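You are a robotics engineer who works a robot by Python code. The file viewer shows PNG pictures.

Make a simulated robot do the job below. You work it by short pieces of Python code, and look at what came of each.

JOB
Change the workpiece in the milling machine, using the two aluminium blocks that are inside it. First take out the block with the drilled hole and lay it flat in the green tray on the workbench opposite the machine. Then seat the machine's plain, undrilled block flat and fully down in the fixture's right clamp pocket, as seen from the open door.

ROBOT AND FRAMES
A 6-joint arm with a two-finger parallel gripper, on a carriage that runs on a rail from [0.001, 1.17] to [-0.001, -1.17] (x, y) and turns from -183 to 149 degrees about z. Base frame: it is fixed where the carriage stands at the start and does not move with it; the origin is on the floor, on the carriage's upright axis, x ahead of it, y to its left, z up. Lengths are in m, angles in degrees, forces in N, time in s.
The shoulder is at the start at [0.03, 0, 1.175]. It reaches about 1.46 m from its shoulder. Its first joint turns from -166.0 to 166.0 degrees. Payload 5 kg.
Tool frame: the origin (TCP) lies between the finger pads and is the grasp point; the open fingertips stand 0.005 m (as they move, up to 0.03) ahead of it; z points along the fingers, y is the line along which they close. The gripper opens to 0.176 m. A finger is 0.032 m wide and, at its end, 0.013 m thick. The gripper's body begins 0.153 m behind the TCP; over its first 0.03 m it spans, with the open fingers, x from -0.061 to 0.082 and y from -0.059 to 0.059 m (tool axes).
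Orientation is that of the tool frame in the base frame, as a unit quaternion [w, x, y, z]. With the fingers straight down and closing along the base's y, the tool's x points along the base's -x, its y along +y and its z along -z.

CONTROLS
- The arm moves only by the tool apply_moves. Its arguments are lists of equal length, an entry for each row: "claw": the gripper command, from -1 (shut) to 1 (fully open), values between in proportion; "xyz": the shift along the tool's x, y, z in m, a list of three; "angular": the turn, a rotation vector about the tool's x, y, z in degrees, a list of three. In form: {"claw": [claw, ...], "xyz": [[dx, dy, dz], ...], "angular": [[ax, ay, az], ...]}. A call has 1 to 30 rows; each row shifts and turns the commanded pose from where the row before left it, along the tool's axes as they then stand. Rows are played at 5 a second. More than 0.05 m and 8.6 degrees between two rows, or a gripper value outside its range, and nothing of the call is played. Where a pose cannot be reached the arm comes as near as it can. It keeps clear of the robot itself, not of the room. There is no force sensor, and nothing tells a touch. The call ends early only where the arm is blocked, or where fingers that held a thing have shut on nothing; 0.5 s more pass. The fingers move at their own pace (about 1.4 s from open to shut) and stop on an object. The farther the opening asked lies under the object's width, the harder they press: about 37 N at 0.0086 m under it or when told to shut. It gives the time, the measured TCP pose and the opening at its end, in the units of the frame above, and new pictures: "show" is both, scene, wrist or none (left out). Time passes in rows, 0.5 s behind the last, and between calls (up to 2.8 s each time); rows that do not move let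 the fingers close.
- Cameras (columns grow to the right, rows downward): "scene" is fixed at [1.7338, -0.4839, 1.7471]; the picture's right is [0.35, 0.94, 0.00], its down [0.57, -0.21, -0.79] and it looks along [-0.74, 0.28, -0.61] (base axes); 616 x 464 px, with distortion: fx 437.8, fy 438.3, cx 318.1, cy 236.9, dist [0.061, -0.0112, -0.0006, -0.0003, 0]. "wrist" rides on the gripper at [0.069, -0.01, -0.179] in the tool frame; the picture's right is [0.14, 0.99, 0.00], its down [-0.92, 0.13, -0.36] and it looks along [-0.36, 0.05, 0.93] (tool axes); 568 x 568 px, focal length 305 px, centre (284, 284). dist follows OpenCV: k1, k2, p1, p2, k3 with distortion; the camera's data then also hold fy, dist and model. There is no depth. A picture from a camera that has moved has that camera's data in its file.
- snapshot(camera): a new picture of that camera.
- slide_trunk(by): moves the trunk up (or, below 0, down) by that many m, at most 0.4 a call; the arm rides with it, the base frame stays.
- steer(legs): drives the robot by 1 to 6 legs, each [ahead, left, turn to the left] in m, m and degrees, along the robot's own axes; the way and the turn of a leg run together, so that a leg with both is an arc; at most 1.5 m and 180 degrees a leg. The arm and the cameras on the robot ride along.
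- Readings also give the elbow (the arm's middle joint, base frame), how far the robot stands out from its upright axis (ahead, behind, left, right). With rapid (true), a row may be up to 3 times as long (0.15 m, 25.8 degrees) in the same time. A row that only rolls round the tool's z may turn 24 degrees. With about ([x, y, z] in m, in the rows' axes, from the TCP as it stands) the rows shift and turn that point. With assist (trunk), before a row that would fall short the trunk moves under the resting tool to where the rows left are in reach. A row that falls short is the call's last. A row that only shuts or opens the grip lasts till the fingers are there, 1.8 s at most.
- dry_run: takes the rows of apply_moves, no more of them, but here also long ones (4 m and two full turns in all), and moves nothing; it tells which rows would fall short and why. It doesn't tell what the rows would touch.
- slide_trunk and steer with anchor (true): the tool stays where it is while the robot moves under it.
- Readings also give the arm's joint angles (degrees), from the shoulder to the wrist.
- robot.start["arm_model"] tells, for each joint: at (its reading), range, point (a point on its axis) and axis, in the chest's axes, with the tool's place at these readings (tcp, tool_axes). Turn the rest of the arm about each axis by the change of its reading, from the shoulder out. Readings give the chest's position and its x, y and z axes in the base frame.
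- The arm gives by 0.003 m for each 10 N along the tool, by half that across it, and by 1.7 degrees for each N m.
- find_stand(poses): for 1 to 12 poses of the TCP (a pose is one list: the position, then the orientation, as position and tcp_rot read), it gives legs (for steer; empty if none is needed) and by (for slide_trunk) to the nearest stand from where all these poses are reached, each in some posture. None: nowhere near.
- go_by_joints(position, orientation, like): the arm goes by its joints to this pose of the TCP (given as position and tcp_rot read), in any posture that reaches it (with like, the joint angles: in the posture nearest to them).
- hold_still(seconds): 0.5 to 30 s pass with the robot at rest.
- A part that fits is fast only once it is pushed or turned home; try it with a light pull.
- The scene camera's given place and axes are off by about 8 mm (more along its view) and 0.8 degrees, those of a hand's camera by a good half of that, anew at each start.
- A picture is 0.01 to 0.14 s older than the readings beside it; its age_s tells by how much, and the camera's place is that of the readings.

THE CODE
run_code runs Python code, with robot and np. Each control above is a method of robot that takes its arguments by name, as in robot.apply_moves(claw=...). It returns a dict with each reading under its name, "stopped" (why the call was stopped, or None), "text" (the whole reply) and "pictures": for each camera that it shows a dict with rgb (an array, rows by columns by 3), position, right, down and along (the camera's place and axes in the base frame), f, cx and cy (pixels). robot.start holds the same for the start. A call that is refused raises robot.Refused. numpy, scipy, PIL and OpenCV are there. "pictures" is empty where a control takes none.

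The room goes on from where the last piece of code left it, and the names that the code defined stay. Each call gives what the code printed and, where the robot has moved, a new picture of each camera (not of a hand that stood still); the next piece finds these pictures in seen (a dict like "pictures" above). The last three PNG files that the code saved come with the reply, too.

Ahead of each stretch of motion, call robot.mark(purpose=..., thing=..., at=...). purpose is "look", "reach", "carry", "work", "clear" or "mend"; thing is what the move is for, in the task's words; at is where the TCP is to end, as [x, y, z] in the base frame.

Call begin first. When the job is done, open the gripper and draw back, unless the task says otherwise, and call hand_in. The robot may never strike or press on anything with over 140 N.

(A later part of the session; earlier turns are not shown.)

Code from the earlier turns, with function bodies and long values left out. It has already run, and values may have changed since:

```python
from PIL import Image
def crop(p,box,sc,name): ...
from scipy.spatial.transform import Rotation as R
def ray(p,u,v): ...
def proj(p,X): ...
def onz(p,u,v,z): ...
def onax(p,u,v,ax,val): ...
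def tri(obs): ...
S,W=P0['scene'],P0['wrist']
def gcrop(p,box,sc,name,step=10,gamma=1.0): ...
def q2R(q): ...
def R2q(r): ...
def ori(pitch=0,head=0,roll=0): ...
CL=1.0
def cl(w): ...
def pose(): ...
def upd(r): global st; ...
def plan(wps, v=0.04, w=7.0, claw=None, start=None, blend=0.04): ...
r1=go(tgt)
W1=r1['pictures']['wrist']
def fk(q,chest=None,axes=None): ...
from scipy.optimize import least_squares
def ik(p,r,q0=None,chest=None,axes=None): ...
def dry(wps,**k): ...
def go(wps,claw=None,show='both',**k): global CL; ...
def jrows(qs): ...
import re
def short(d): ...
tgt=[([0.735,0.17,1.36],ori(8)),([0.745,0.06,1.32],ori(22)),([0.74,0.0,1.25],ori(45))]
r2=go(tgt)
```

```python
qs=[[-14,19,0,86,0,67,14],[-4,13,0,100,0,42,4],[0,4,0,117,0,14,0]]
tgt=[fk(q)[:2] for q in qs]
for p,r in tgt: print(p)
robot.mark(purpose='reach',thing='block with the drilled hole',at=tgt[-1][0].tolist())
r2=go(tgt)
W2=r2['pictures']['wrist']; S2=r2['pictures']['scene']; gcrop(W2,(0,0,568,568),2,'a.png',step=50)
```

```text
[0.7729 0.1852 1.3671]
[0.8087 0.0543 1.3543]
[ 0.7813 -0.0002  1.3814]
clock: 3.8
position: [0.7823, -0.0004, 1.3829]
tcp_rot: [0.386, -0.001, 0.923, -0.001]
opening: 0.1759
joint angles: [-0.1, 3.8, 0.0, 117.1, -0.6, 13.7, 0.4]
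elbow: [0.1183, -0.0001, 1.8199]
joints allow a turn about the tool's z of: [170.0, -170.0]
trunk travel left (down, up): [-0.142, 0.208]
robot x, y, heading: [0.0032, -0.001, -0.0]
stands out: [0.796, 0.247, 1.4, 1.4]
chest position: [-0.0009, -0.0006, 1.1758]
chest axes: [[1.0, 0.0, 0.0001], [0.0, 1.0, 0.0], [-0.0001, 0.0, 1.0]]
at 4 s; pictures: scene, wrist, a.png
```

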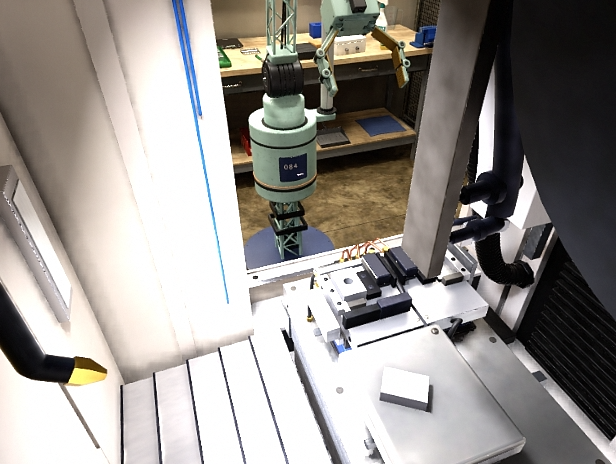

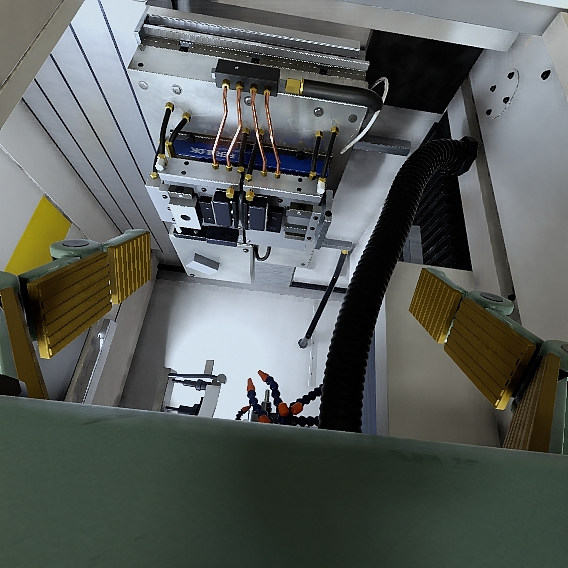

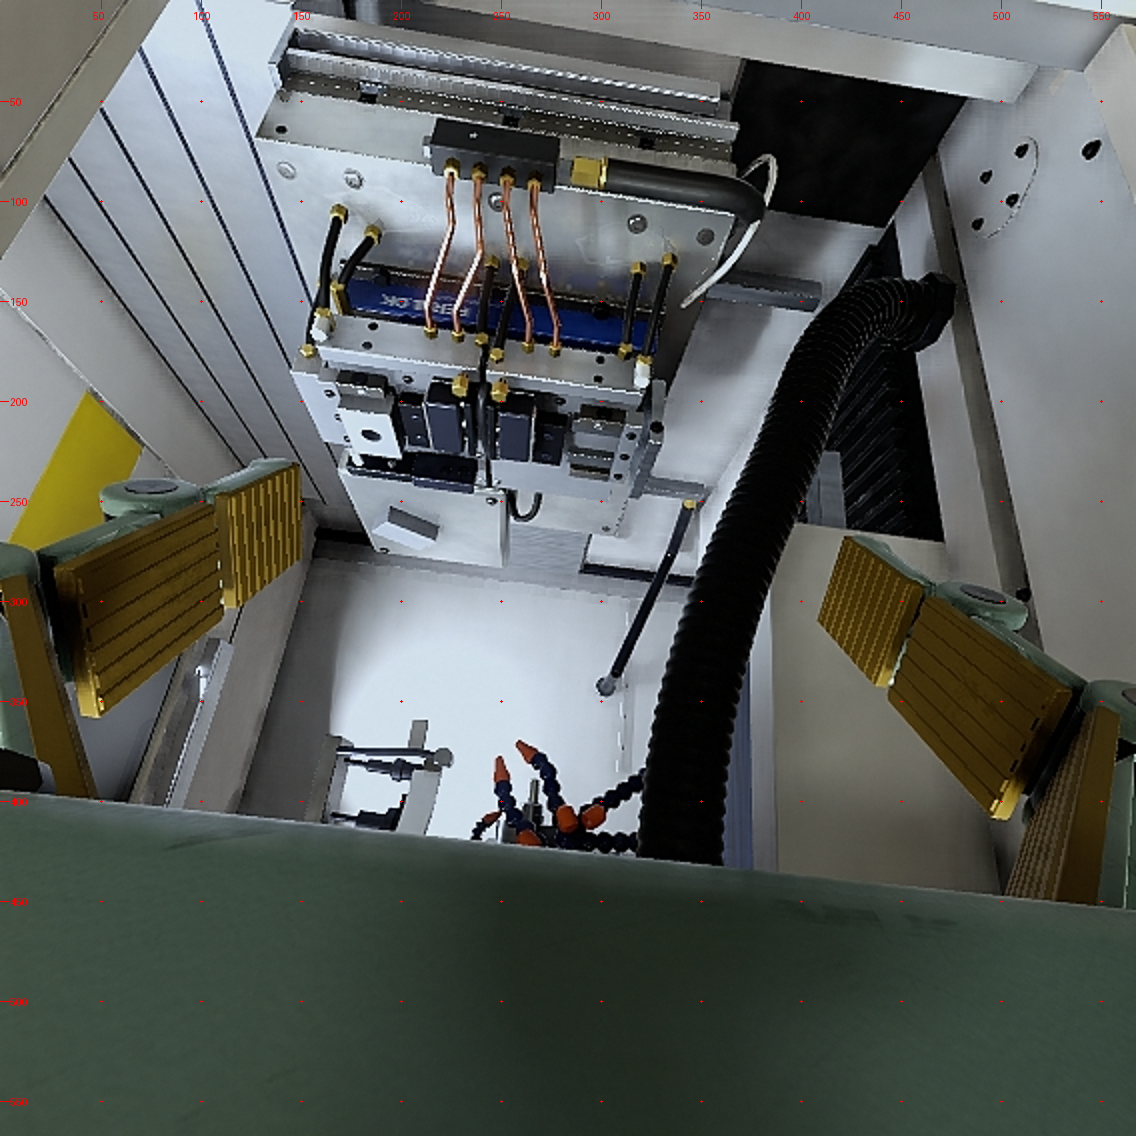

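```python
gcrop(W2,(145,170,255,290),9,'a.png')
gcrop(W2,(150,330,330,430),6,'b.png')
gcrop(S2,(365,355,445,420),12,'c.png',gamma=2.0)
for x in [0.75,0.8,0.85]: print(x,onax(W2,0,130,0,x),onax(W2,82,0,0,x),onax(W2,0,92,0,x))
print(tri([(S,347.6,280.5),(W2,185,217)]))
```

```text
0.75 [ 0.75   -0.176   1.3227] [ 0.75   -0.1794  1.1826] [ 0.75   -0.1899  1.2925]
0.8 [ 0.8    -0.2339  1.2755] [ 0.8    -0.2384  1.0869] [ 0.8    -0.2525  1.2347]
0.85 [ 0.85   -0.2918  1.2282] [ 0.85   -0.2975  0.9911] [ 0.85   -0.3152  1.177 ]
(array([ 1.1279, -0.1903,  1.1153]), [array([-0.1, -0. ]), array([0.1, 0. ])])
at 4 s; pictures: a.png, b.png, c.png
```

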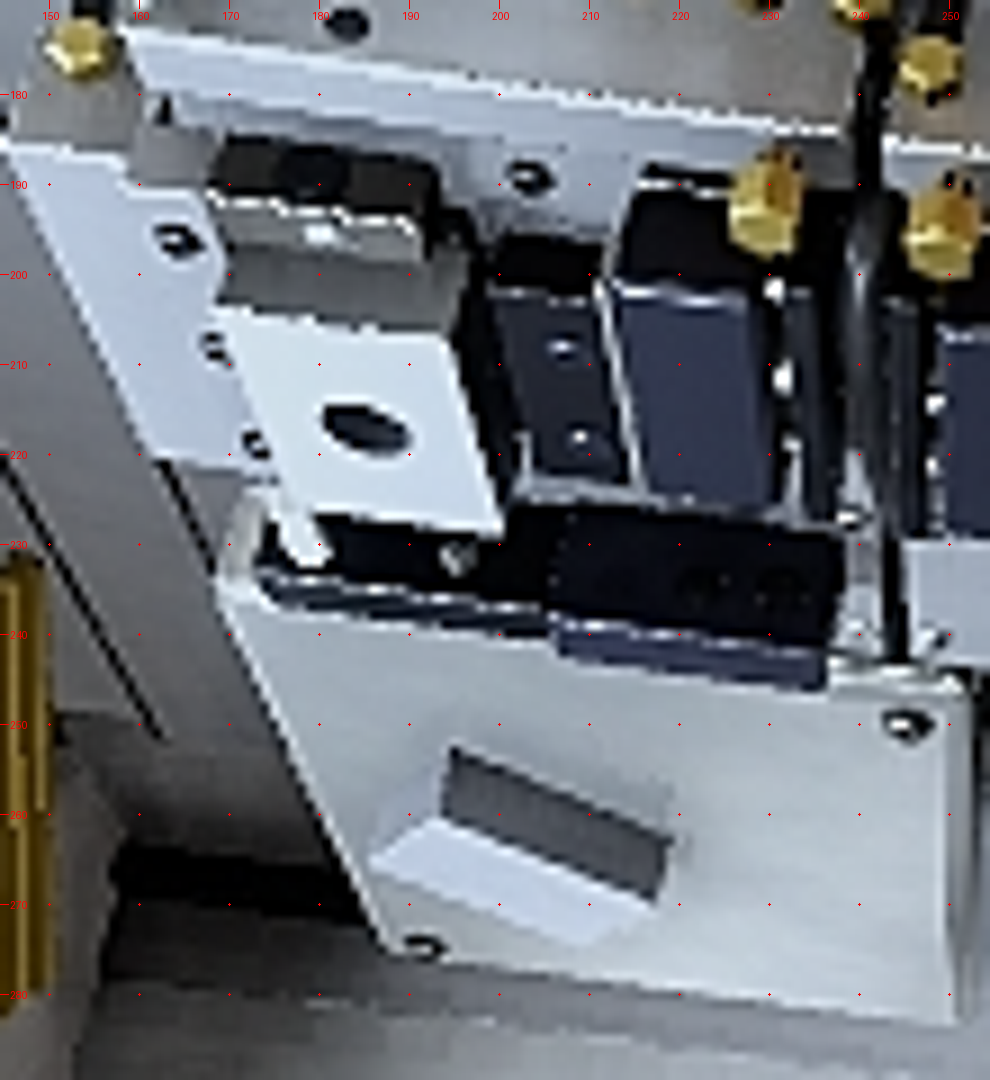

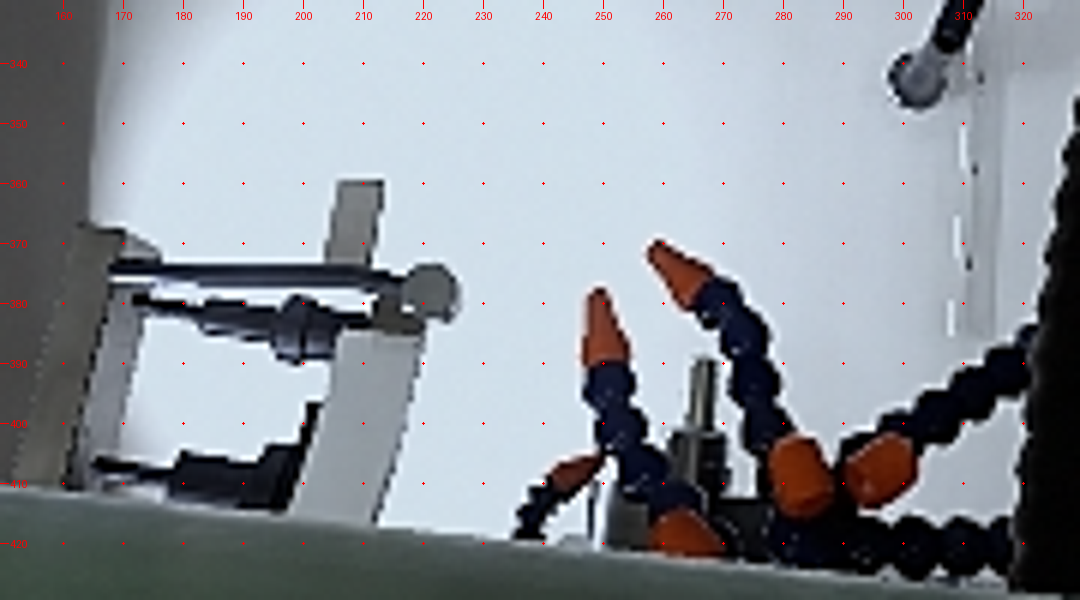

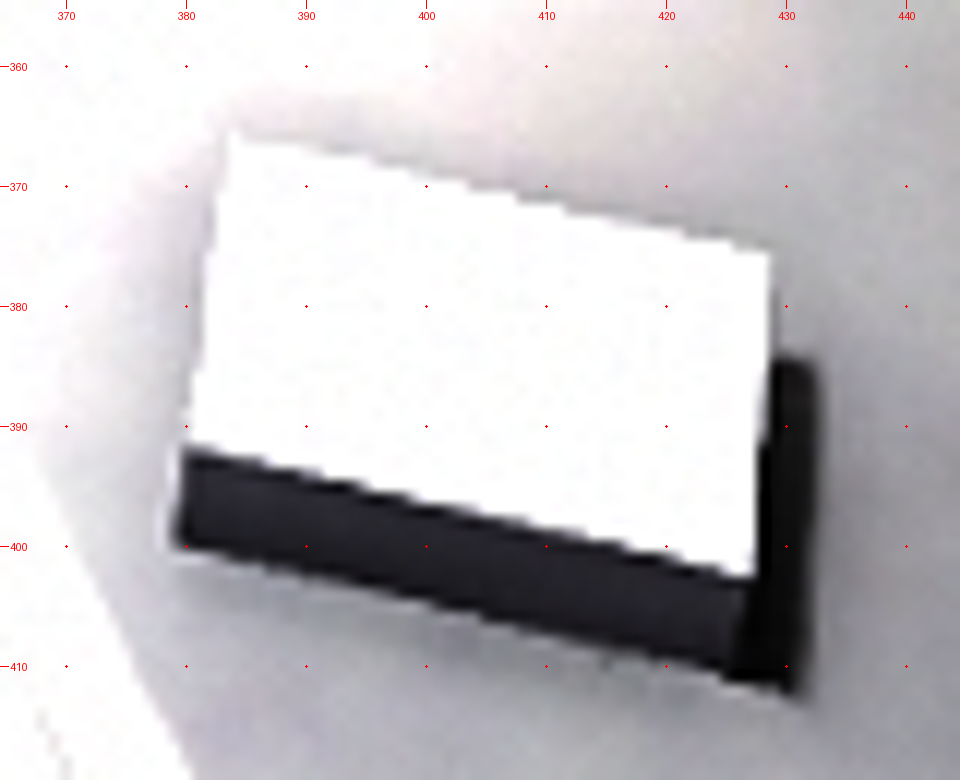

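```python
pts={'p1':((383.3,365.2),(193.5,260)),'p2':((428.8,375.3),(217.5,270)),'p3':((427.3,402.5),(209.5,275)),'p4':((379.8,391.5),(185.5,265)),
'd1':((329.8,274),(168.5,203.3)),'d2':((344,296.5),(176.5,226)),'d3':((366.5,290.5),(200.3,229)),
's1':((325.3,278.7),(164.3,196.3)),'s2':((331.5,290),(169,208)),'s3':((338.7,303),(173.5,219)),
'platescrew':((434.5,330.3),(245.3,250)),
'rearclamp1':((377,300),(206,238.5)),'rearclamp2':((407,291.7),(237,242)),'rearclamp3':((381,307.5),(206.5,242.5)),
'clamp1':((363,256),(212.5,201.5)),'clamp2':((377,277),(216,224)),
'jaw1':((356,272),(199,201.5)),'jawscrew1':((362.8,275),(207,208)),'jawscrew2':((370,286.3),(209,218)),
'bar1':((402,246),(205.5,385)),'bar2':((440,275),(219,385))}
for k,(a,b) in pts.items(): print(k,tri([(S,*a),(W2,*b)]))
print('hose end',tri([(S,524,272),(W2,466,152),(W1,295,325)]))
# hose centre line: cut the rays of W2 with the curve in W1
c1=np.array([(295,325),(270,324),(245,338),(215,370),(180,410),(150,445)],float)
cc=np.concatenate([np.linspace(c1[i],c1[i+1],30) for i in range(len(c1)-1)])
for uv in [(435,155),(412,185),(390,240),(370,285),(355,325),(345,370)]:
    b=min((np.abs(tri([(W2,*uv),(W1,*c)])[1]).sum(),i) for i,c in enumerate(cc)); print(uv,cc[b[1]],tri([(W2,*uv),(W1,*cc[b[1]])]))
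```

```text
p1 (array([ 1.3355, -0.2123,  1.106 ]), [array([ 0.6, -0.1]), array([-0.4, -0.2])])
p2 (array([ 1.3795, -0.1519,  1.106 ]), [array([-0.7,  0.1]), array([0.4, 0.2])])
p3 (array([ 1.4217, -0.1801,  1.1054]), [array([-0.2, -0. ]), array([0.1, 0. ])])
p4 (array([ 1.3776, -0.2412,  1.1042]), [array([ 0.3, -0.1]), array([-0.2, -0.1])])
d1 (array([ 1.0938, -0.2158,  1.1126]), [array([ 0.2, -0. ]), array([-0.3, -0.1])])
d2 (array([ 1.1673, -0.2157,  1.1145]), [array([-0.3, -0. ]), array([0.2, 0.1])])
d3 (array([ 1.1672, -0.1658,  1.1138]), [array([-0.4,  0. ]), array([0.3, 0.1])])
s1 (array([ 1.0914, -0.2257,  1.1   ]), [array([-0., -0.]), array([0., 0.])])
s2 (array([ 1.1276, -0.2259,  1.0997]), [array([-0., -0.]), array([-0., -0.])])
s3 (array([ 1.1664, -0.2259,  1.0989]), [array([-0.1, -0. ]), array([0.1, 0. ])])
platescrew (array([ 1.2848, -0.0763,  1.0844]), [array([-0.8,  0.2]), array([0.5, 0.3])])
rearclamp1 (array([ 1.2001, -0.1583,  1.1155]), [array([-0.2, -0. ]), array([0.1, 0.1])])
rearclamp2 (array([ 1.1992, -0.0899,  1.1139]), [array([-0.1,  0. ]), array([0.1, 0.1])])
rearclamp3 (array([ 1.2199, -0.1598,  1.1143]), [array([-0.3,  0. ]), array([0.2, 0.1])])
clamp1 (array([ 1.0667, -0.1274,  1.115 ]), [array([-0.8,  0.1]), array([0.9, 0.4])])
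clamp2 (array([ 1.1391, -0.1288,  1.1146]), [array([-0.7,  0.1]), array([0.7, 0.4])])
jaw1 (array([ 1.094 , -0.1578,  1.0997]), [array([-1.5,  0.1]), array([1.6, 0.8])])
jawscrew1 (array([ 1.1091, -0.1463,  1.1003]), [array([-0.6,  0. ]), array([0.6, 0.3])])
jawscrew2 (array([ 1.1448, -0.1468,  1.0988]), [array([-0.8,  0.1]), array([0.7, 0.4])])
bar1 (array([ 1.3365, -0.1628,  1.3862]), [array([ 32.9, -16.6]), array([-17.7, -13.1])])
bar2 (array([ 1.392 , -0.1373,  1.3755]), [array([ 34. , -19.4]), array([-15.4, -13.5])])
hose end (array([1.0616, 0.383 , 0.8956]), [array([-3.8,  1.4]), array([2. , 1.7]), array([1.3, 1.6])])
(435, 155) [264.8276 326.8966] (array([1.0547, 0.3017, 0.9239]), [array([-0.1,  0.1]), array([ 0. , -0.1])])
(412, 185) [236.7241 346.8276] (array([1.053 , 0.2449, 1.0164]), [array([ 0. , -0.1]), array([-0. ,  0.1])])
(390, 240) [196.8966 390.6897] (array([1.0503, 0.1936, 1.1539]), [array([-0.1,  0.3]), array([ 0.1, -0.3])])
(370, 285) [159.3103 434.1379] (array([1.0564, 0.159 , 1.2426]), [array([ 0.1, -0.3]), array([-0.2,  0.3])])
(355, 325) [150. 445.] (array([1.0492, 0.1465, 1.2936]), [array([  9.4, -13.5]), array([-14.2,  17.9])])
(345, 370) [150. 445.] (array([0.9986, 0.1421, 1.3519]), [array([ 29.2, -29.5]), array([-44.5,  39.4])])
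at 4 s; pictures: none, as the robot has not moved
```

```python
robot.mark(purpose='reach',thing='block with the drilled hole',at=[0.782,-0.19,1.383])
r3=upd(robot.steer(legs=[[0,-0.19,0]]))
S3=r3['pictures']['scene']; W3=robot.snapshot(camera='wrist')['pictures']['wrist']
gcrop(W3,(0,0,568,568),2,'a.png',step=50)
c=proj(W3,[1.2,-0.19,1.11]).astype(int); gcrop(W3,(c[0]-55,c[1]-65,c[0]+55,c[1]+55),9,'b.png')
```

```text
clock: 5.5
position: [0.781, -0.1931, 1.3839]
tcp_rot: [0.385, -0.001, 0.923, -0.001]
opening: 0.1759
joint angles: [-0.1, 3.9, 0.0, 117.1, -0.7, 13.8, 0.5]
elbow: [0.1187, -0.1922, 1.8184]
trunk travel left (down, up): [-0.142, 0.208]
robot x, y, heading: [0.0003, -0.1933, -0.2]
stands out: [0.797, 0.247, 1.592, 1.208]
chest position: [-0.0006, -0.1924, 1.1745]
chest axes: [[1.0, -0.0016, 0.0], [0.0016, 1.0, 0.0002], [0.0, -0.0002, 1.0]]
at 6 s; pictures: scene, wrist, a.png, b.png
```

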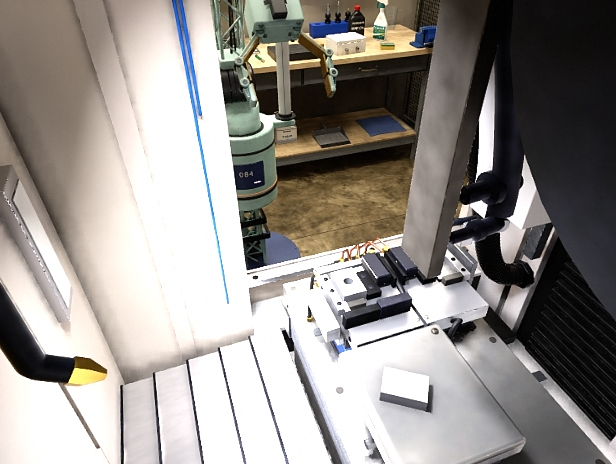

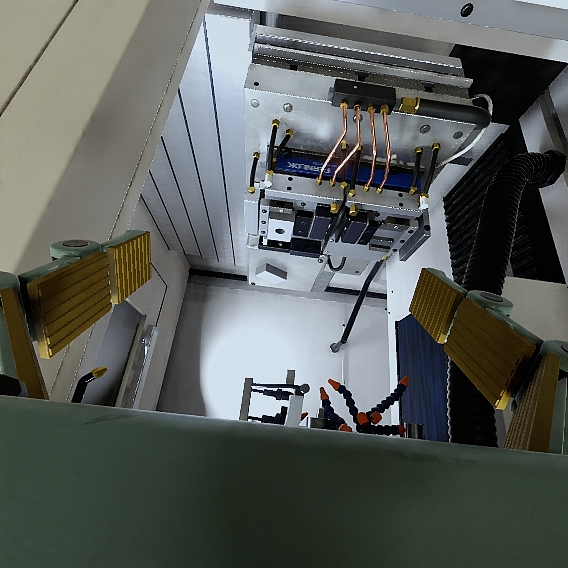

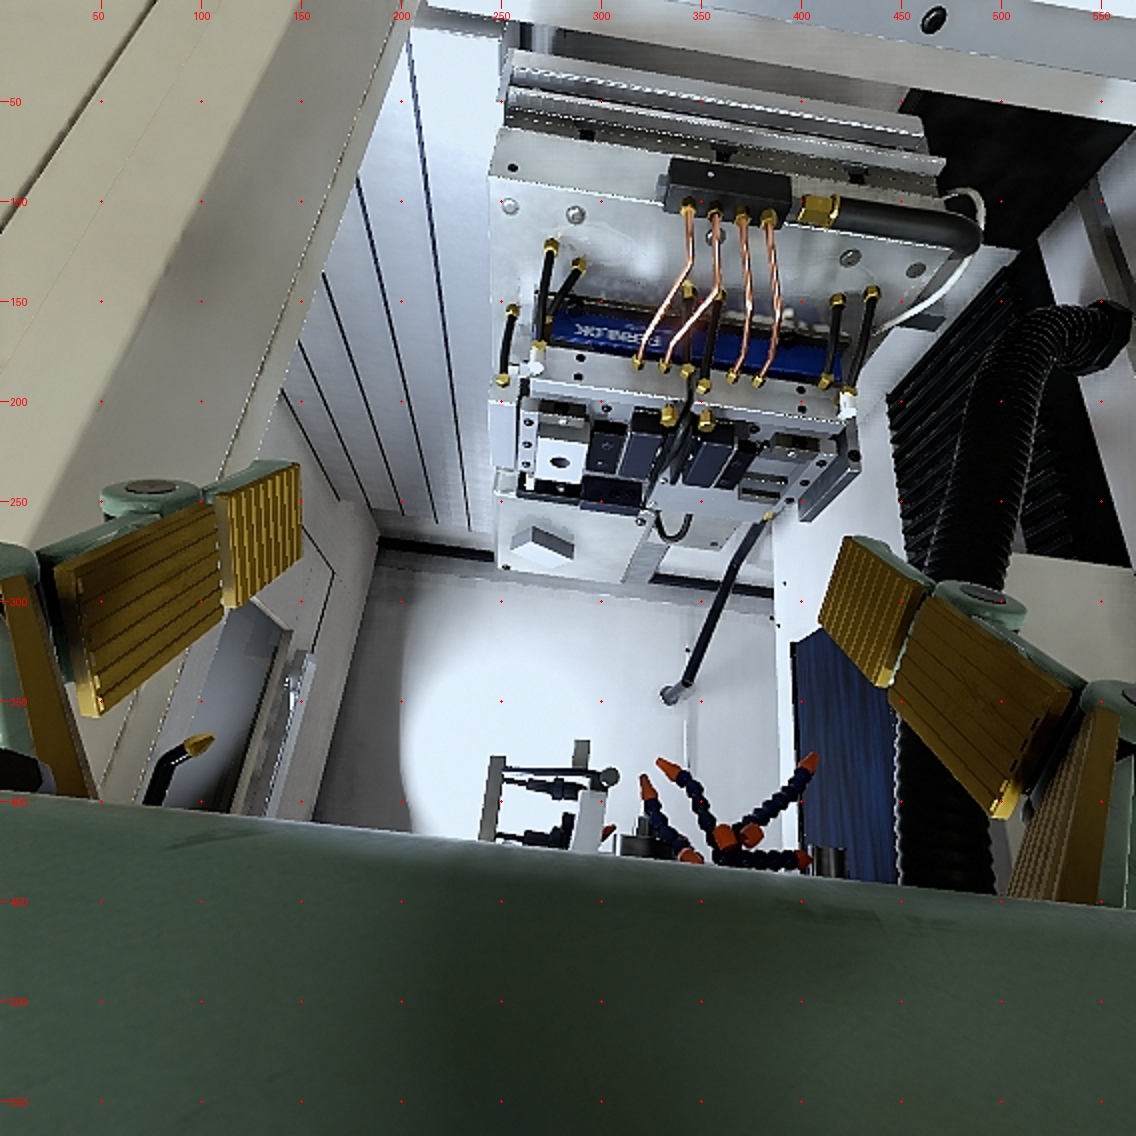

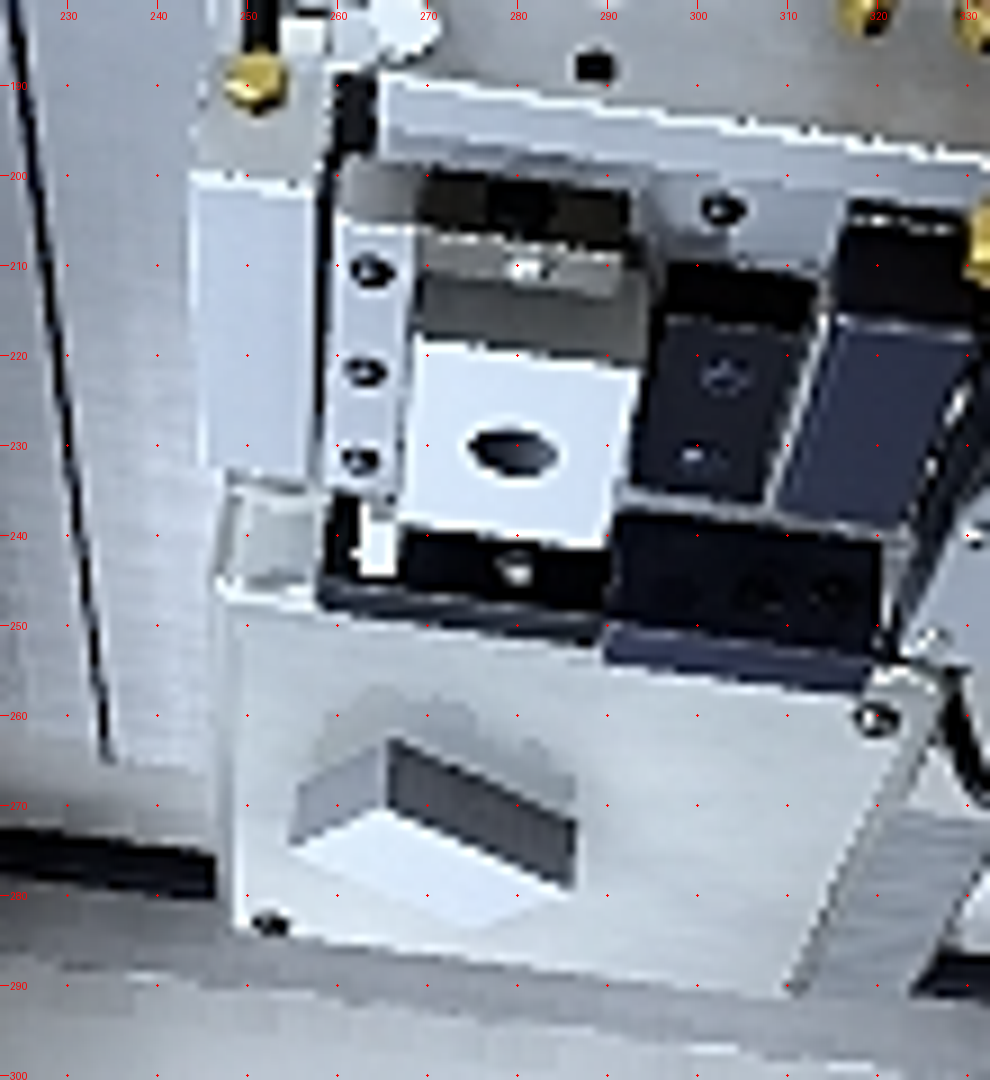

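```python
for k,a,b in [('noz1',(249.5,377.5),(321,387)),('noz2',(258.5,370),(329,380)),('valve',(283,408),(362,418)),('valve2',(263,418),(344,427)),('barL',(205.5,385),(290,394)),('barR',(219.5,385),(303,395.5)),('knob',(221.5,378),(304.5,387.5)),('leftbar',(163,367),(245,377)),('rearbar',(206,359.5),(287,369)),('ball',(302,343),(334,347)),
  ('white',(160.5,164),(267,183)),('brass',(229.5,194),(334,208)),('hole',(185,217),(279.5,230.7)),('s1',(164.3,196.3),(263.7,210.5))]:
    print(k,tri([(W2,*a),(W3,*b)]))
print(tri([(S,347.6,280.5),(W2,185,217),(W3,279.5,230.7)]))
print(tri([(S,325.3,278.7),(W2,164.3,196.3),(W3,263.7,210.5)]))
print(tri([(S,338.7,303),(W2,173.5,219),(W3,262.5,231.7)]))
print('jamb',onax(W3,203,0,0,.9),onax(W3,125,230,0,.9),onax(W2,82,0,0,.9))
for p in [[0.95,-0.191,1.28],[1.09,-0.191,1.19],[1.13,-0.191,1.16],[1.13,-0.191,1.115],[1.25,-0.19,1.17],[1.36,-0.19,1.105],[1.36,-0.19,1.15]]: print(p,ik(np.array(p),ori(45)))
gcrop(S2,(300,0,430,110),7,'a.png')
```

```text
noz1 (array([ 1.4597, -0.0256,  1.3717]), [array([-0.1,  0.7]), array([ 0.1, -0.7])])
noz2 (array([ 1.4595, -0.0044,  1.3504]), [array([-0.2,  1. ]), array([ 0.1, -1. ])])
valve (array([1.3953, 0.0657, 1.4392]), [array([-0.1,  0.8]), array([ 0. , -0.8])])
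valve2 (array([1.3923, 0.0206, 1.4647]), [array([-0. ,  0.2]), array([ 0. , -0.2])])
barL (array([ 1.3494, -0.1201,  1.4084]), [array([ 0. , -0.2]), array([-0. ,  0.2])])
barR (array([ 1.3523, -0.0892,  1.4065]), [array([-0.1,  0.6]), array([ 0.1, -0.6])])
knob (array([ 1.3504, -0.0873,  1.3898]), [array([-0. ,  0.1]), array([ 0. , -0.1])])
leftbar (array([ 1.37  , -0.2292,  1.3791]), [array([-0.1,  0.3]), array([ 0. , -0.2])])
rearbar (array([ 1.3572, -0.1317,  1.3515]), [array([-0.,  0.]), array([ 0., -0.])])
ball (array([2.4135, 0.2386, 1.0378]), [array([-0. ,  0.1]), array([ 0. , -0.1])])
white (array([ 1.0454, -0.2288,  1.069 ]), [array([-0.1,  1.5]), array([ 0.2, -1.5])])
brass (array([ 1.0581, -0.1005,  1.0977]), [array([ 0. , -0.5]), array([-0.1,  0.5])])
hole (array([ 1.1381, -0.194 ,  1.109 ]), [array([-0. ,  0.2]), array([ 0. , -0.2])])
s1 (array([ 1.1013, -0.2303,  1.0925]), [array([-0. , -0.1]), array([0. , 0.1])])
(array([ 1.1288, -0.1918,  1.1154]), [array([-0.6,  0.3]), array([-0.6,  0.3]), array([1.2, 0.1])])
(array([ 1.0917, -0.2272,  1.0999]), [array([-0.6,  0.3]), array([-0.7, -0.1]), array([1.3, 0.4])])
(array([ 1.167 , -0.2273,  1.099 ]), [array([-0.6,  0.3]), array([-0.6,  0.1]), array([1.1, 0.2])])
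jamb [ 0.9    -0.3725  0.8353] [ 0.9    -0.3626  1.2924] [ 0.9    -0.3566  0.8954]
[0.95, -0.191, 1.28] (array([ -0.2143,  21.6705,   0.    , 105.1647,  -0.6797,   8.1628,
         0.757 ]), np.float64(1.1601260626794249e-08))
[1.09, -0.191, 1.19] (array([-0.1918, 36.3562,  0.    , 90.393 , -0.5616,  8.2487,  0.6241]), np.float64(1.38098287698328e-13))
[1.13, -0.191, 1.16] (array([-0.1866, 40.8242,  0.    , 85.3119, -0.4993,  8.8617,  0.558 ]), np.float64(8.565032562725665e-13))
[1.13, -0.191, 1.115] (array([-0.1861, 43.0182,  0.    , 87.0204, -0.8866,  4.9594,  0.9472]), np.float64(5.842726083410725e-11))
[1.25, -0.19, 1.17] (array([-0.233 , 51.159 ,  0.    , 61.6963, -0.2897, 22.1425,  0.3669]), np.float64(8.385709887766756e-14))
[1.36, -0.19, 1.105] (array([-0.2178, 69.1605,  0.    , 29.0819, -0.1632, 36.7552,  0.2197]), np.float64(4.002325221752284e-09))
[1.36, -0.19, 1.15] (array([-0.2183, 69.1418,  0.    , 23.667 , -0.1454, 42.1888,  0.1973]), np.float64(1.1591321276126803e-09))
at 6 s; pictures: a.png
```

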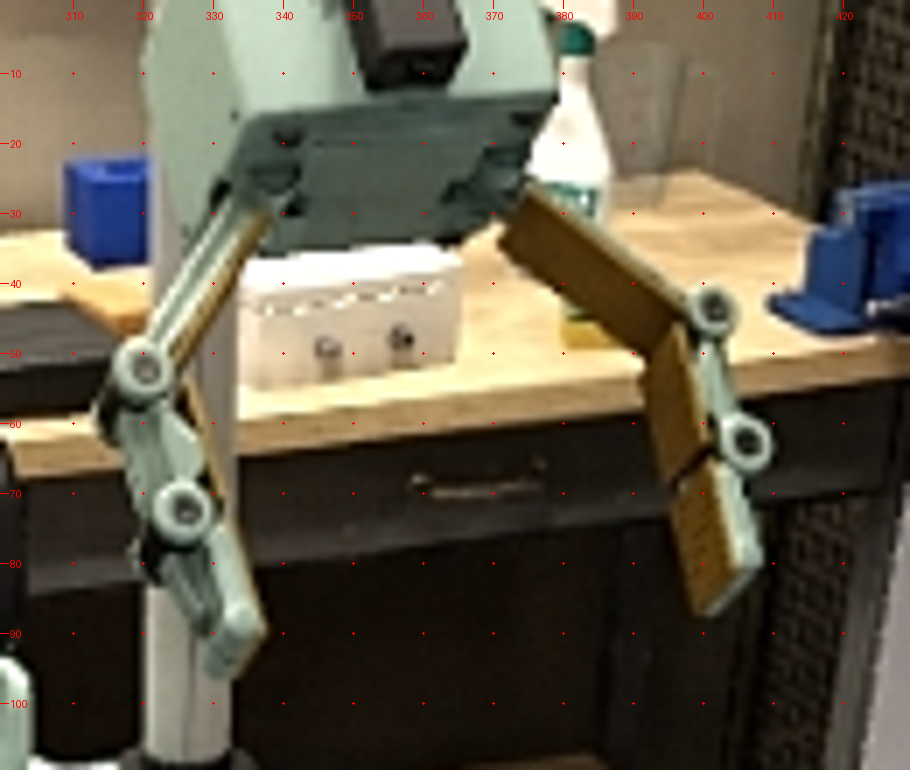

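```python
tgt=[([1.10,-0.191,1.178],ori(45))]
robot.mark(purpose='reach',thing='block with the drilled hole',at=tgt[-1][0])
r4=go(tgt,claw=cl(0.072))
W4=robot.snapshot(camera='wrist')['pictures']['wrist']; S4=r4['pictures']['scene']
gcrop(W4,(160,130,410,380),4,'a.png',step=20)
gcrop(S4,(270,170,430,330),6,'b.png')
```

```text
clock: 8.9
position: [1.1005, -0.1891, 1.1777]
tcp_rot: [0.385, -0.001, 0.923, 0.001]
opening: 0.0721
joint angles: [-0.2, 37.7, 0.0, 89.6, 0.0, 7.6, -0.1]
elbow: [0.4601, -0.1885, 1.6649]
joints allow a turn about the tool's z of: [170.0, -180.0]
trunk travel left (down, up): [-0.142, 0.208]
robot x, y, heading: [0.0003, -0.1919, -0.2]
stands out: [1.132, 0.247, 1.593, 1.207]
chest position: [0.0002, -0.1926, 1.1754]
chest axes: [[1.0, -0.0016, 0.0001], [0.0016, 1.0, 0.0], [-0.0001, 0.0, 1.0]]
at 9 s; pictures: scene, wrist, a.png, b.png
```

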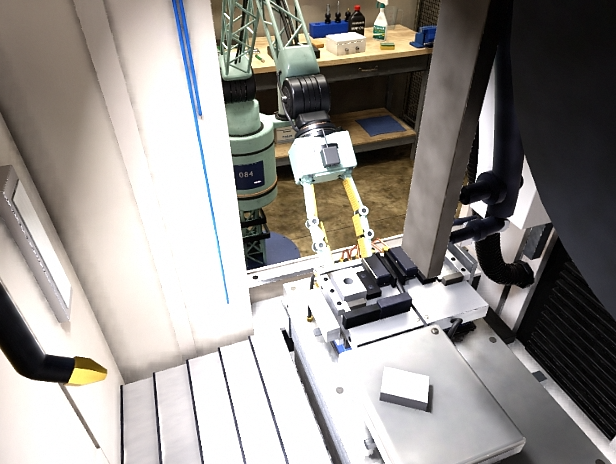

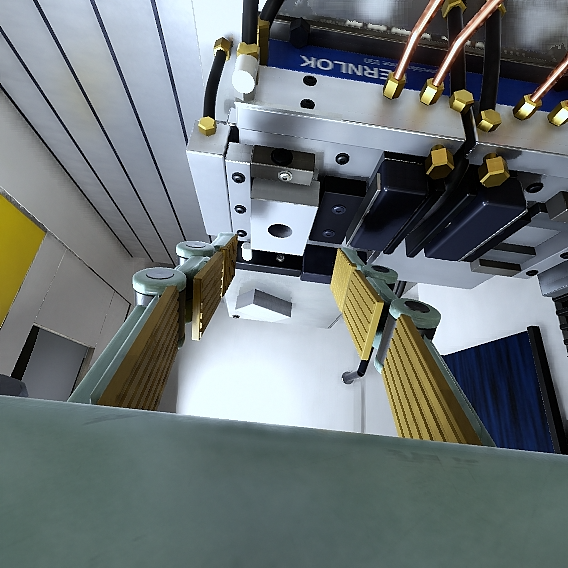

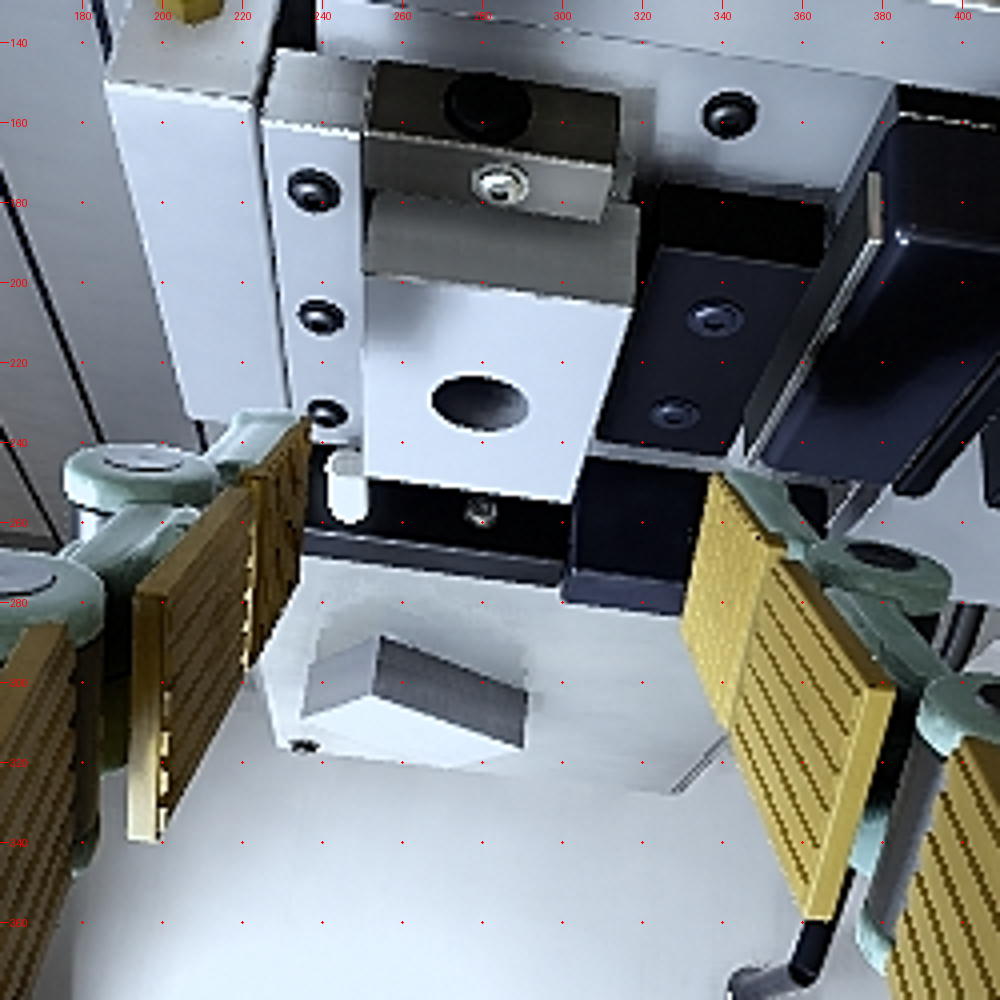

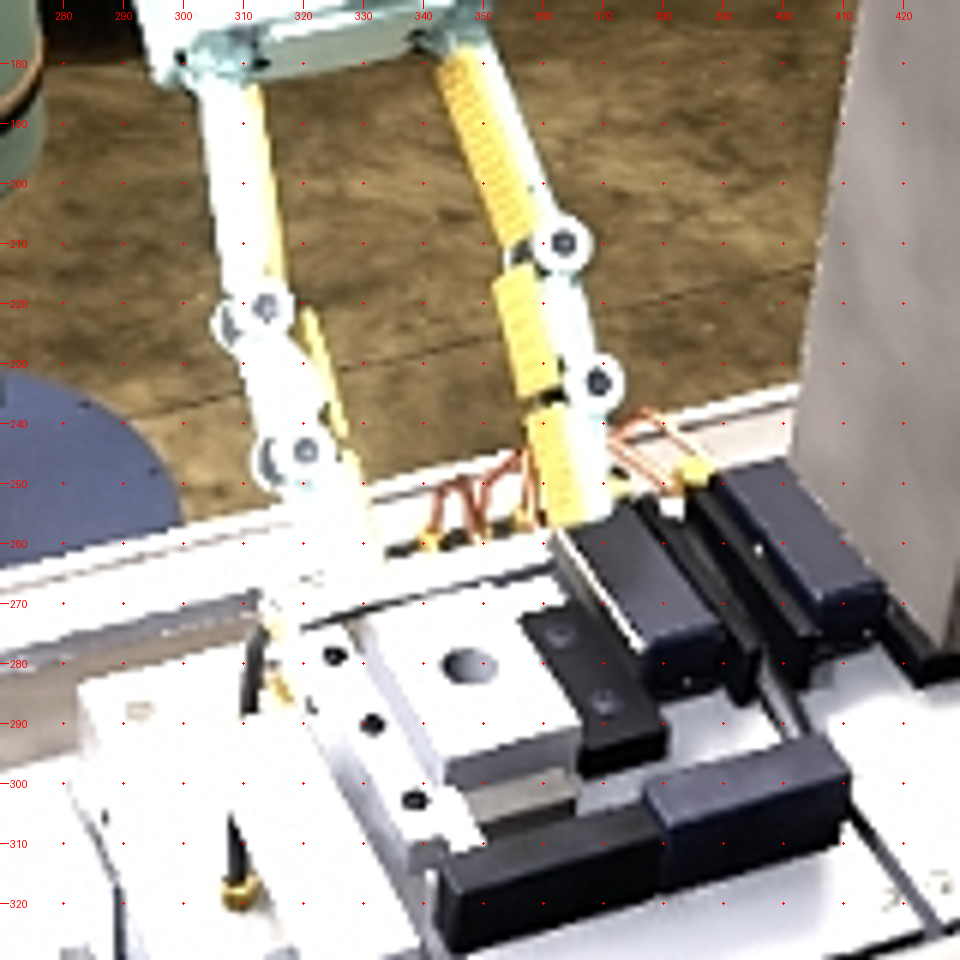

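```python
gcrop(W4,(215,165,365,305),7,'a.png',gamma=0.8)
def multi(items,name,**k):
    ims=[]
    for i,(p,box,sc) in enumerate(items):
        gcrop(p,box,sc,'/tmp/t.bmp',**k); ims.append(Image.open('/tmp/t.bmp').copy())
    o=Image.new('RGB',(sum(i.width for i in ims),max(i.height for i in ims))); x=0
    for i in ims: o.paste(i,(x,0)); x+=i.width
    o.save(name)
multi([(W3,(100,220,160,310),9),(W3,(400,258,470,348),9)],'b.png')
gcrop(W4,(225,275,340,335),9,'c.png',gamma=2)
```

```text
at 9 s; pictures: a.png, b.png, c.png
```

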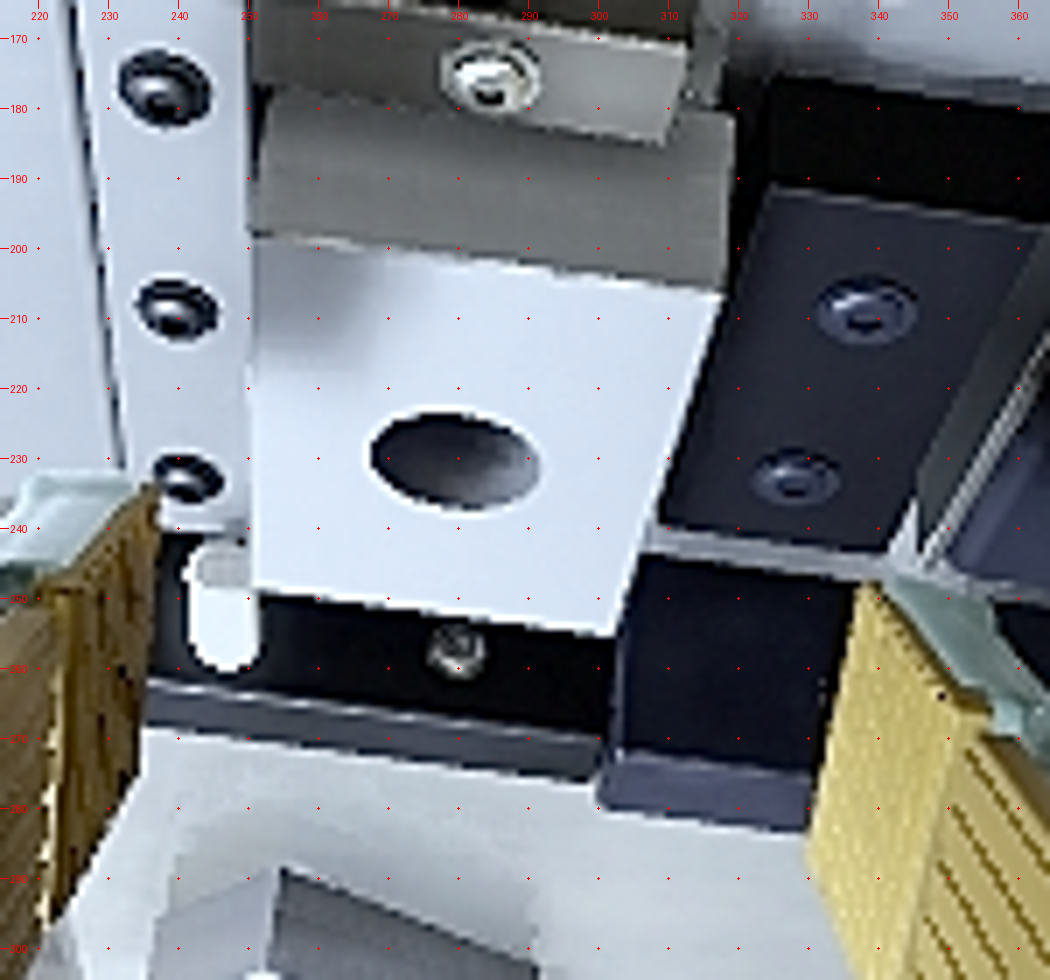

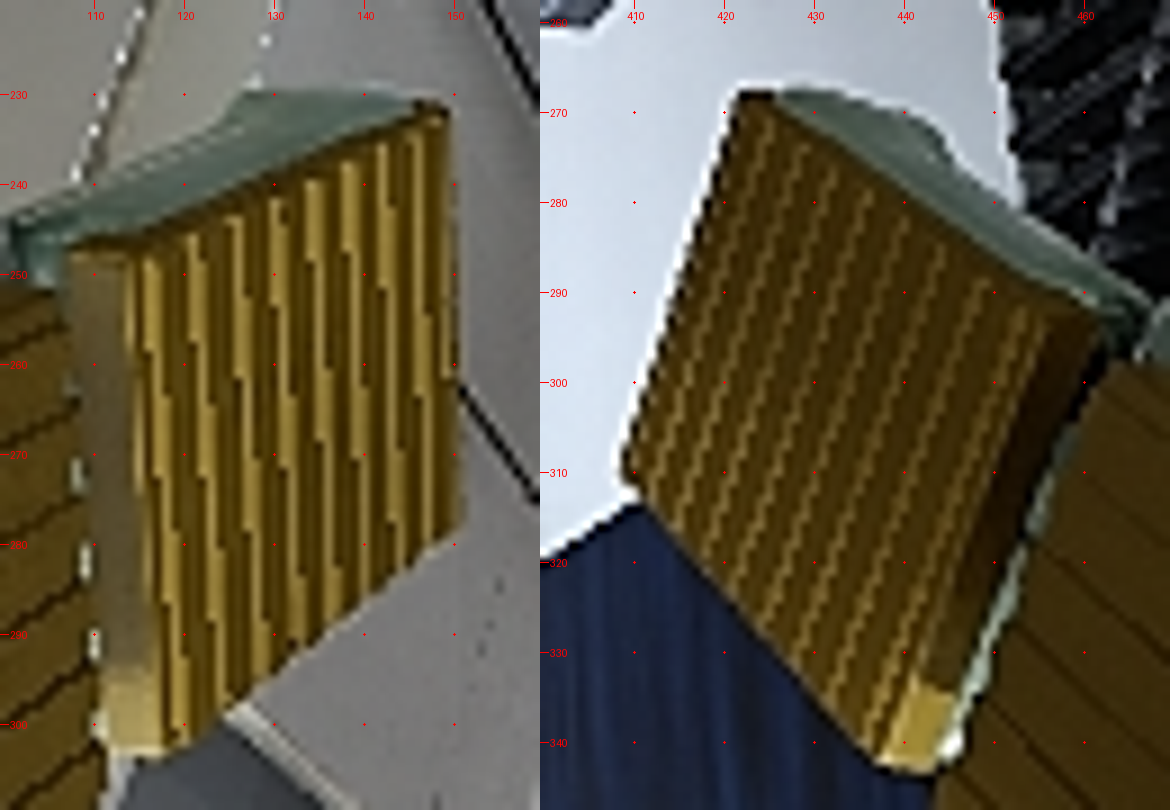

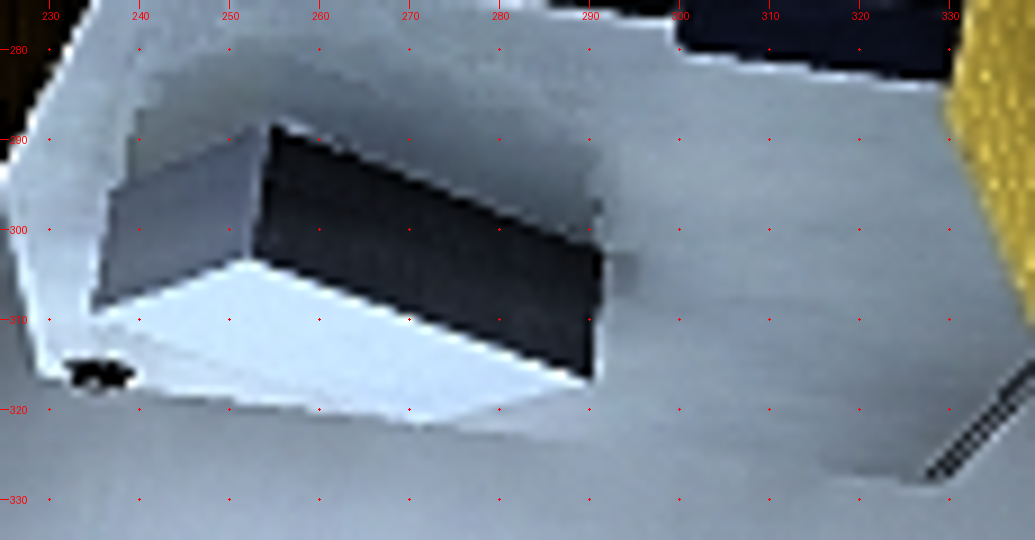

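```python
def tp(r): return np.array(r['position'],float),q2R(r['tcp_rot'])
def cmat(p): return np.array([p['right'],p['down'],p['along']]).T
# nominal camera in tool
cs=[];rs=[]
for p,r in [(W,robot.start),(W1,r1),(W2,r2),(W3,r3),(W4,r4)]:
    P,Rr=tp(r); cs.append(Rr.inv().apply(p['position']-P)); rs.append(Rr.inv()*R.from_matrix(cmat(p)))
print(np.array(cs)); CT=np.mean(cs,0); RT=R.concatenate(rs).mean(); print(RT.as_matrix().T)
def adj(p,d):
    M=cmat(p); q=dict(p); q['position']=p['position']+M@d[:3]; M=M@R.from_rotvec(d[3:]).as_matrix(); q['right'],q['down'],q['along']=M.T; return q
TC=dict(position=CT,right=RT.as_matrix()[:,0],down=RT.as_matrix()[:,1],along=RT.as_matrix()[:,2],f=305.,cx=284.,cy=284.)
V={'S':S,'W2':W2,'W3':W3,'W4':W4,'W1':W1}
OB={k:{'S':a,'W2':b} for k,(a,b) in pts.items() if not k.startswith('bar') and k not in('jaw1','clamp1','clamp2')}
OB['hole']={'S':(347.6,280.5),'W2':(185,217),'W3':(279.5,230.7),'W4':(279.5,230.4)}
OB['d4']={'W2':(194.3,206.8)}
for k,v in {'s1':(263.7,210.5),'s2':(263,221.7),'s3':(262.5,231.7),'d1':(268.5,218.2),'d2':(266.7,239),'d3':(290.2,241.7),'d4':(293.6,221.5),'p1':(265.2,270.3),'p2':(286.3,279.3),'p3':(276,283.7),'p4':(254.7,274.7),'platescrew':(319.7,260.3),'jawscrew1':(303,222)}.items(): OB[k]['W3']=v
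for k,v in {'s1':(238,177.2),'s2':(239.8,208.8),'s3':(241.2,233),'d1':(250.2,197.8),'d2':(250.5,248.5),'d3':(302,255.2),'d4':(317.8,206.7),'p1':(252.2,303),'p2':(290.3,317),'p3':(272,321.7),'p4':(234.7,309),'jawscrew1':(338.3,209),'jawscrew2':(328.3,232.8),'rearclamp1':(301.5,272),'rearclamp3':(299.5,280)}.items(): OB[k]['W4']=v
OB['p1b']={'W2':(194.7,252.3),'W3':(265.8,262.3),'W4':(254.3,288.2)}
OB['p2b']={'W2':(219,262.7),'W3':(286.7,271.8),'W4':(291.7,302.3)}
OB['p4b']={'S':(378.8,400),'W3':(255.5,267.7),'W4':(236.7,295.5)}
OB['bs']={'W2':(203.5,189.3),'W3':(302.7,203.8),'W4':(342,158.3)}
OB['L2']={'S':(453,258.8),'W1':(142.3,390.5),'W2':(310.7,226.5),'W3':(402.3,241.3)}
PADS=[(0.1759,[(149.8,231),(151,278),(421,267.8),(408.2,310.5)]),(0.0721,[(237.3,233.8),(234.3,275),(337,247.5),(329.5,287)])]
def ba():
    global DW,DS,X,VA
    ks=list(OB); vs=[v for v in V if v!='S']; n0=12+6*len(vs)
    x0=np.r_[np.zeros(n0),0.015,[0.005]+[0.028]*(len(PADS)-1),np.concatenate([tri([(V[v],*uv) for v,uv in OB[k].items()])[0] for k in ks])]
    def cams(x):
        c={'S':adj(S,x[6:12])}
        for i,v in enumerate(vs): c[v]=adj(adj(V[v],x[:6]),x[12+6*i:18+6*i])
        return c
    def f(x):
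        c=cams(x); P=x[n0+1+len(PADS):].reshape(-1,3); res=[x[:3]/.003,x[3:6]/.006,x[6:9]/.007,x[9:12]/.01]
        for i in range(len(vs)): res+=[x[12+6*i:15+6*i]/.0006,x[15+6*i:18+6*i]/.0015]
        for k,Pk in zip(ks,P):
            for v,uv in OB[k].items(): res.append((proj(c[v],Pk)-uv)/.4)
        t=adj(TC,x[:6]); h=x[n0]; res.append([(h-.015)/.001,(x[n0+1]-.005)/.001])
        for j,(o,uvs) in enumerate(PADS):
            z=x[n0+1+j]
            for Pk,uv in zip([(h,-o/2,z),(-h,-o/2,z),(h,o/2,z),(-h,o/2,z)],uvs): res.append((proj(t,Pk)-uv)/.5)
        return np.concatenate(res)
    s=least_squares(f,x0,loss='soft_l1',x_scale=.001); x=s.x
    DW,DS=x[:6],x[6:12]; VA=cams(x); X=dict(zip(ks,x[n0+1+len(PADS):].reshape(-1,3)))
    print('rms',np.sqrt(np.mean(s.fun**2)),'DW',DW,'DS',DS,'pad',x[n0:n0+1+len(PADS)],s.fun[-8*len(PADS):]); print(x[12:n0].reshape(-1,6))
    for k in ks: print(k,X[k])
ba()
for n,uv,z in [('stop fl',(251.5,163.5),1.099),('stop fr',(312.5,171),1.099),('stop rr',(309.3,185.2),1.099),('stop rl',(252,177),1.099),('jaw f',(324.5,191),1.099),('jaw r',(308,239),1.099),('side f',(249.5,163),1.099),('side m',(249.7,195),1.099)]: print(n,onz(VA['W4'],*uv,z))
print('pin',tri([(VA['S'],341,315),(VA['W4'],246.5,257),(VA['W3'],264.5,243)]))
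```

```text
[[ 0.069  -0.01   -0.1812]
 [ 0.067  -0.0083 -0.1798]
 [ 0.0698 -0.0084 -0.1794]
 [ 0.0694 -0.0087 -0.1781]
 [ 0.0686 -0.0105 -0.1803]]
[[ 0.138   0.9904  0.0003]
 [-0.9234  0.1287 -0.3617]
 [-0.3582  0.0497  0.9323]]
rms 0.6578944777062659 DW [ 0.0001  0.0032 -0.0038 -0.0094 -0.0053  0.0005] DS [ 0.001   0.003  -0.0085 -0.0026 -0.0038 -0.0043] pad [0.0157 0.0053 0.0302] [-0.4355  0.5996 -0.3477 -0.6276  0.6206 -0.0303 -1.1078 -0.1787  0.9679
  0.1609  0.2652 -0.0441  0.7831 -0.2133 -0.7478  0.4676]
[[-0.      0.0003  0.     -0.0005 -0.0006  0.0005]
 [-0.     -0.0001  0.0001  0.0005 -0.0005 -0.0002]
 [ 0.     -0.0001 -0.0002 -0.0004  0.0009 -0.0005]
 [ 0.     -0.      0.      0.0001  0.0001  0.    ]]
p1 [ 1.3477 -0.2198  1.1137]
p2 [ 1.3913 -0.1582  1.114 ]
p3 [ 1.4331 -0.1859  1.1135]
p4 [ 1.3899 -0.248   1.1126]
d1 [ 1.1052 -0.2214  1.1163]
d2 [ 1.1781 -0.2214  1.1182]
d3 [ 1.1781 -0.1715  1.1178]
s1 [ 1.1015 -0.2323  1.1025]
s2 [ 1.1386 -0.2323  1.1032]
s3 [ 1.1775 -0.2324  1.1028]
platescrew [ 1.2958 -0.0819  1.0904]
rearclamp1 [ 1.2116 -0.166   1.1196]
rearclamp2 [ 1.2103 -0.0955  1.1188]
rearclamp3 [ 1.2316 -0.1661  1.1197]
jawscrew1 [ 1.1197 -0.1519  1.1036]
jawscrew2 [ 1.1558 -0.1519  1.1032]
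hole [ 1.139  -0.1965  1.1189]
d4 [ 1.1026 -0.1714  1.1176]
p1b [ 1.3515 -0.2205  1.0885]
p2b [ 1.393  -0.1586  1.0887]
p4b [ 1.3906 -0.2485  1.0897]
bs [ 1.0867 -0.1585  1.0843]
L2 [1.1389 0.0627 1.102 ]
stop fl [ 1.0896 -0.2228  1.099 ]
stop fr [ 1.0881 -0.1792  1.099 ]
stop rr [ 1.1028 -0.1789  1.099 ]
stop rl [ 1.1031 -0.2224  1.099 ]
jaw f [ 1.1067 -0.1663  1.099 ]
jaw r [ 1.1779 -0.1671  1.099 ]
side f [ 1.0894 -0.2242  1.099 ]
side m [ 1.1241 -0.2243  1.099 ]
pin (array([ 1.213 , -0.2315,  1.108 ]), [array([ 5. , -1.4]), array([-4.1, -1.8]), array([-2.1, -0.9])])
at 9 s; pictures: none, as the robot has not moved
```

```python
def campose(p):
    Rr=R.from_matrix(cmat(p))*RT.inv(); return p['position']-Rr.apply(CT),Rr
cp=campose(W4); print(cp[0],(cp[1]*ori(45).inv()).as_rotvec(degrees=True),(pose()[1]*ori(45).inv()).as_rotvec(degrees=True))
tgt=[([1.127,-0.1965,1.155],ori(45)),([1.130,-0.1965,1.1392],ori(45))]
robot.mark(purpose='reach',thing='block with the drilled hole',at=tgt[-1][0])
r5=go(tgt,start=cp,v=0.015,blend=0.008)
W5=r5['pictures']['wrist']; S5=r5['pictures']['scene']; print(campose(W5)[0])
gcrop(W5,(205,165,375,315),6,'a.png',gamma=0.8)
gcrop(S5,(300,230,410,330),9,'b.png',gamma=2)
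for k in ['d1','d2','d3','d4','hole','s1','bs']: print(k,proj(adj(W5,DW),X[k]))
```

```text
[ 1.1001 -0.1903  1.1777] [ 0.0688 -0.1211  0.1699] [ 0.062  -0.2838  0.1497]
clock: 10.4
position: [1.1311, -0.1964, 1.1385]
tcp_rot: [0.383, 0.002, 0.924, -0.002]
opening: 0.0721
joint angles: [0.0, 41.9, 0.0, 86.2, -1.5, 6.8, 1.6]
elbow: [0.4966, -0.1945, 1.6302]
joints allow a turn about the tool's z of: [170.0, -180.0]
trunk travel left (down, up): [-0.142, 0.208]
robot x, y, heading: [0.0003, -0.1919, -0.2]
stands out: [1.163, 0.247, 1.593, 1.207]
chest position: [0.0003, -0.1926, 1.1754]
chest axes: [[1.0, -0.0016, 0.0], [0.0016, 1.0, 0.0001], [0.0, -0.0001, 1.0]]
[ 1.1314 -0.1962  1.138 ]
d1 [250.0911 218.4871]
d2 [251.0813 273.3811]
d3 [312.1199 280.7631]
d4 [334.479  229.3925]
hole [286.0934 255.1209]
s1 [235.1404 193.2087]
bs [364.77   169.3424]
at 10 s; pictures: scene, wrist, a.png, b.png
```

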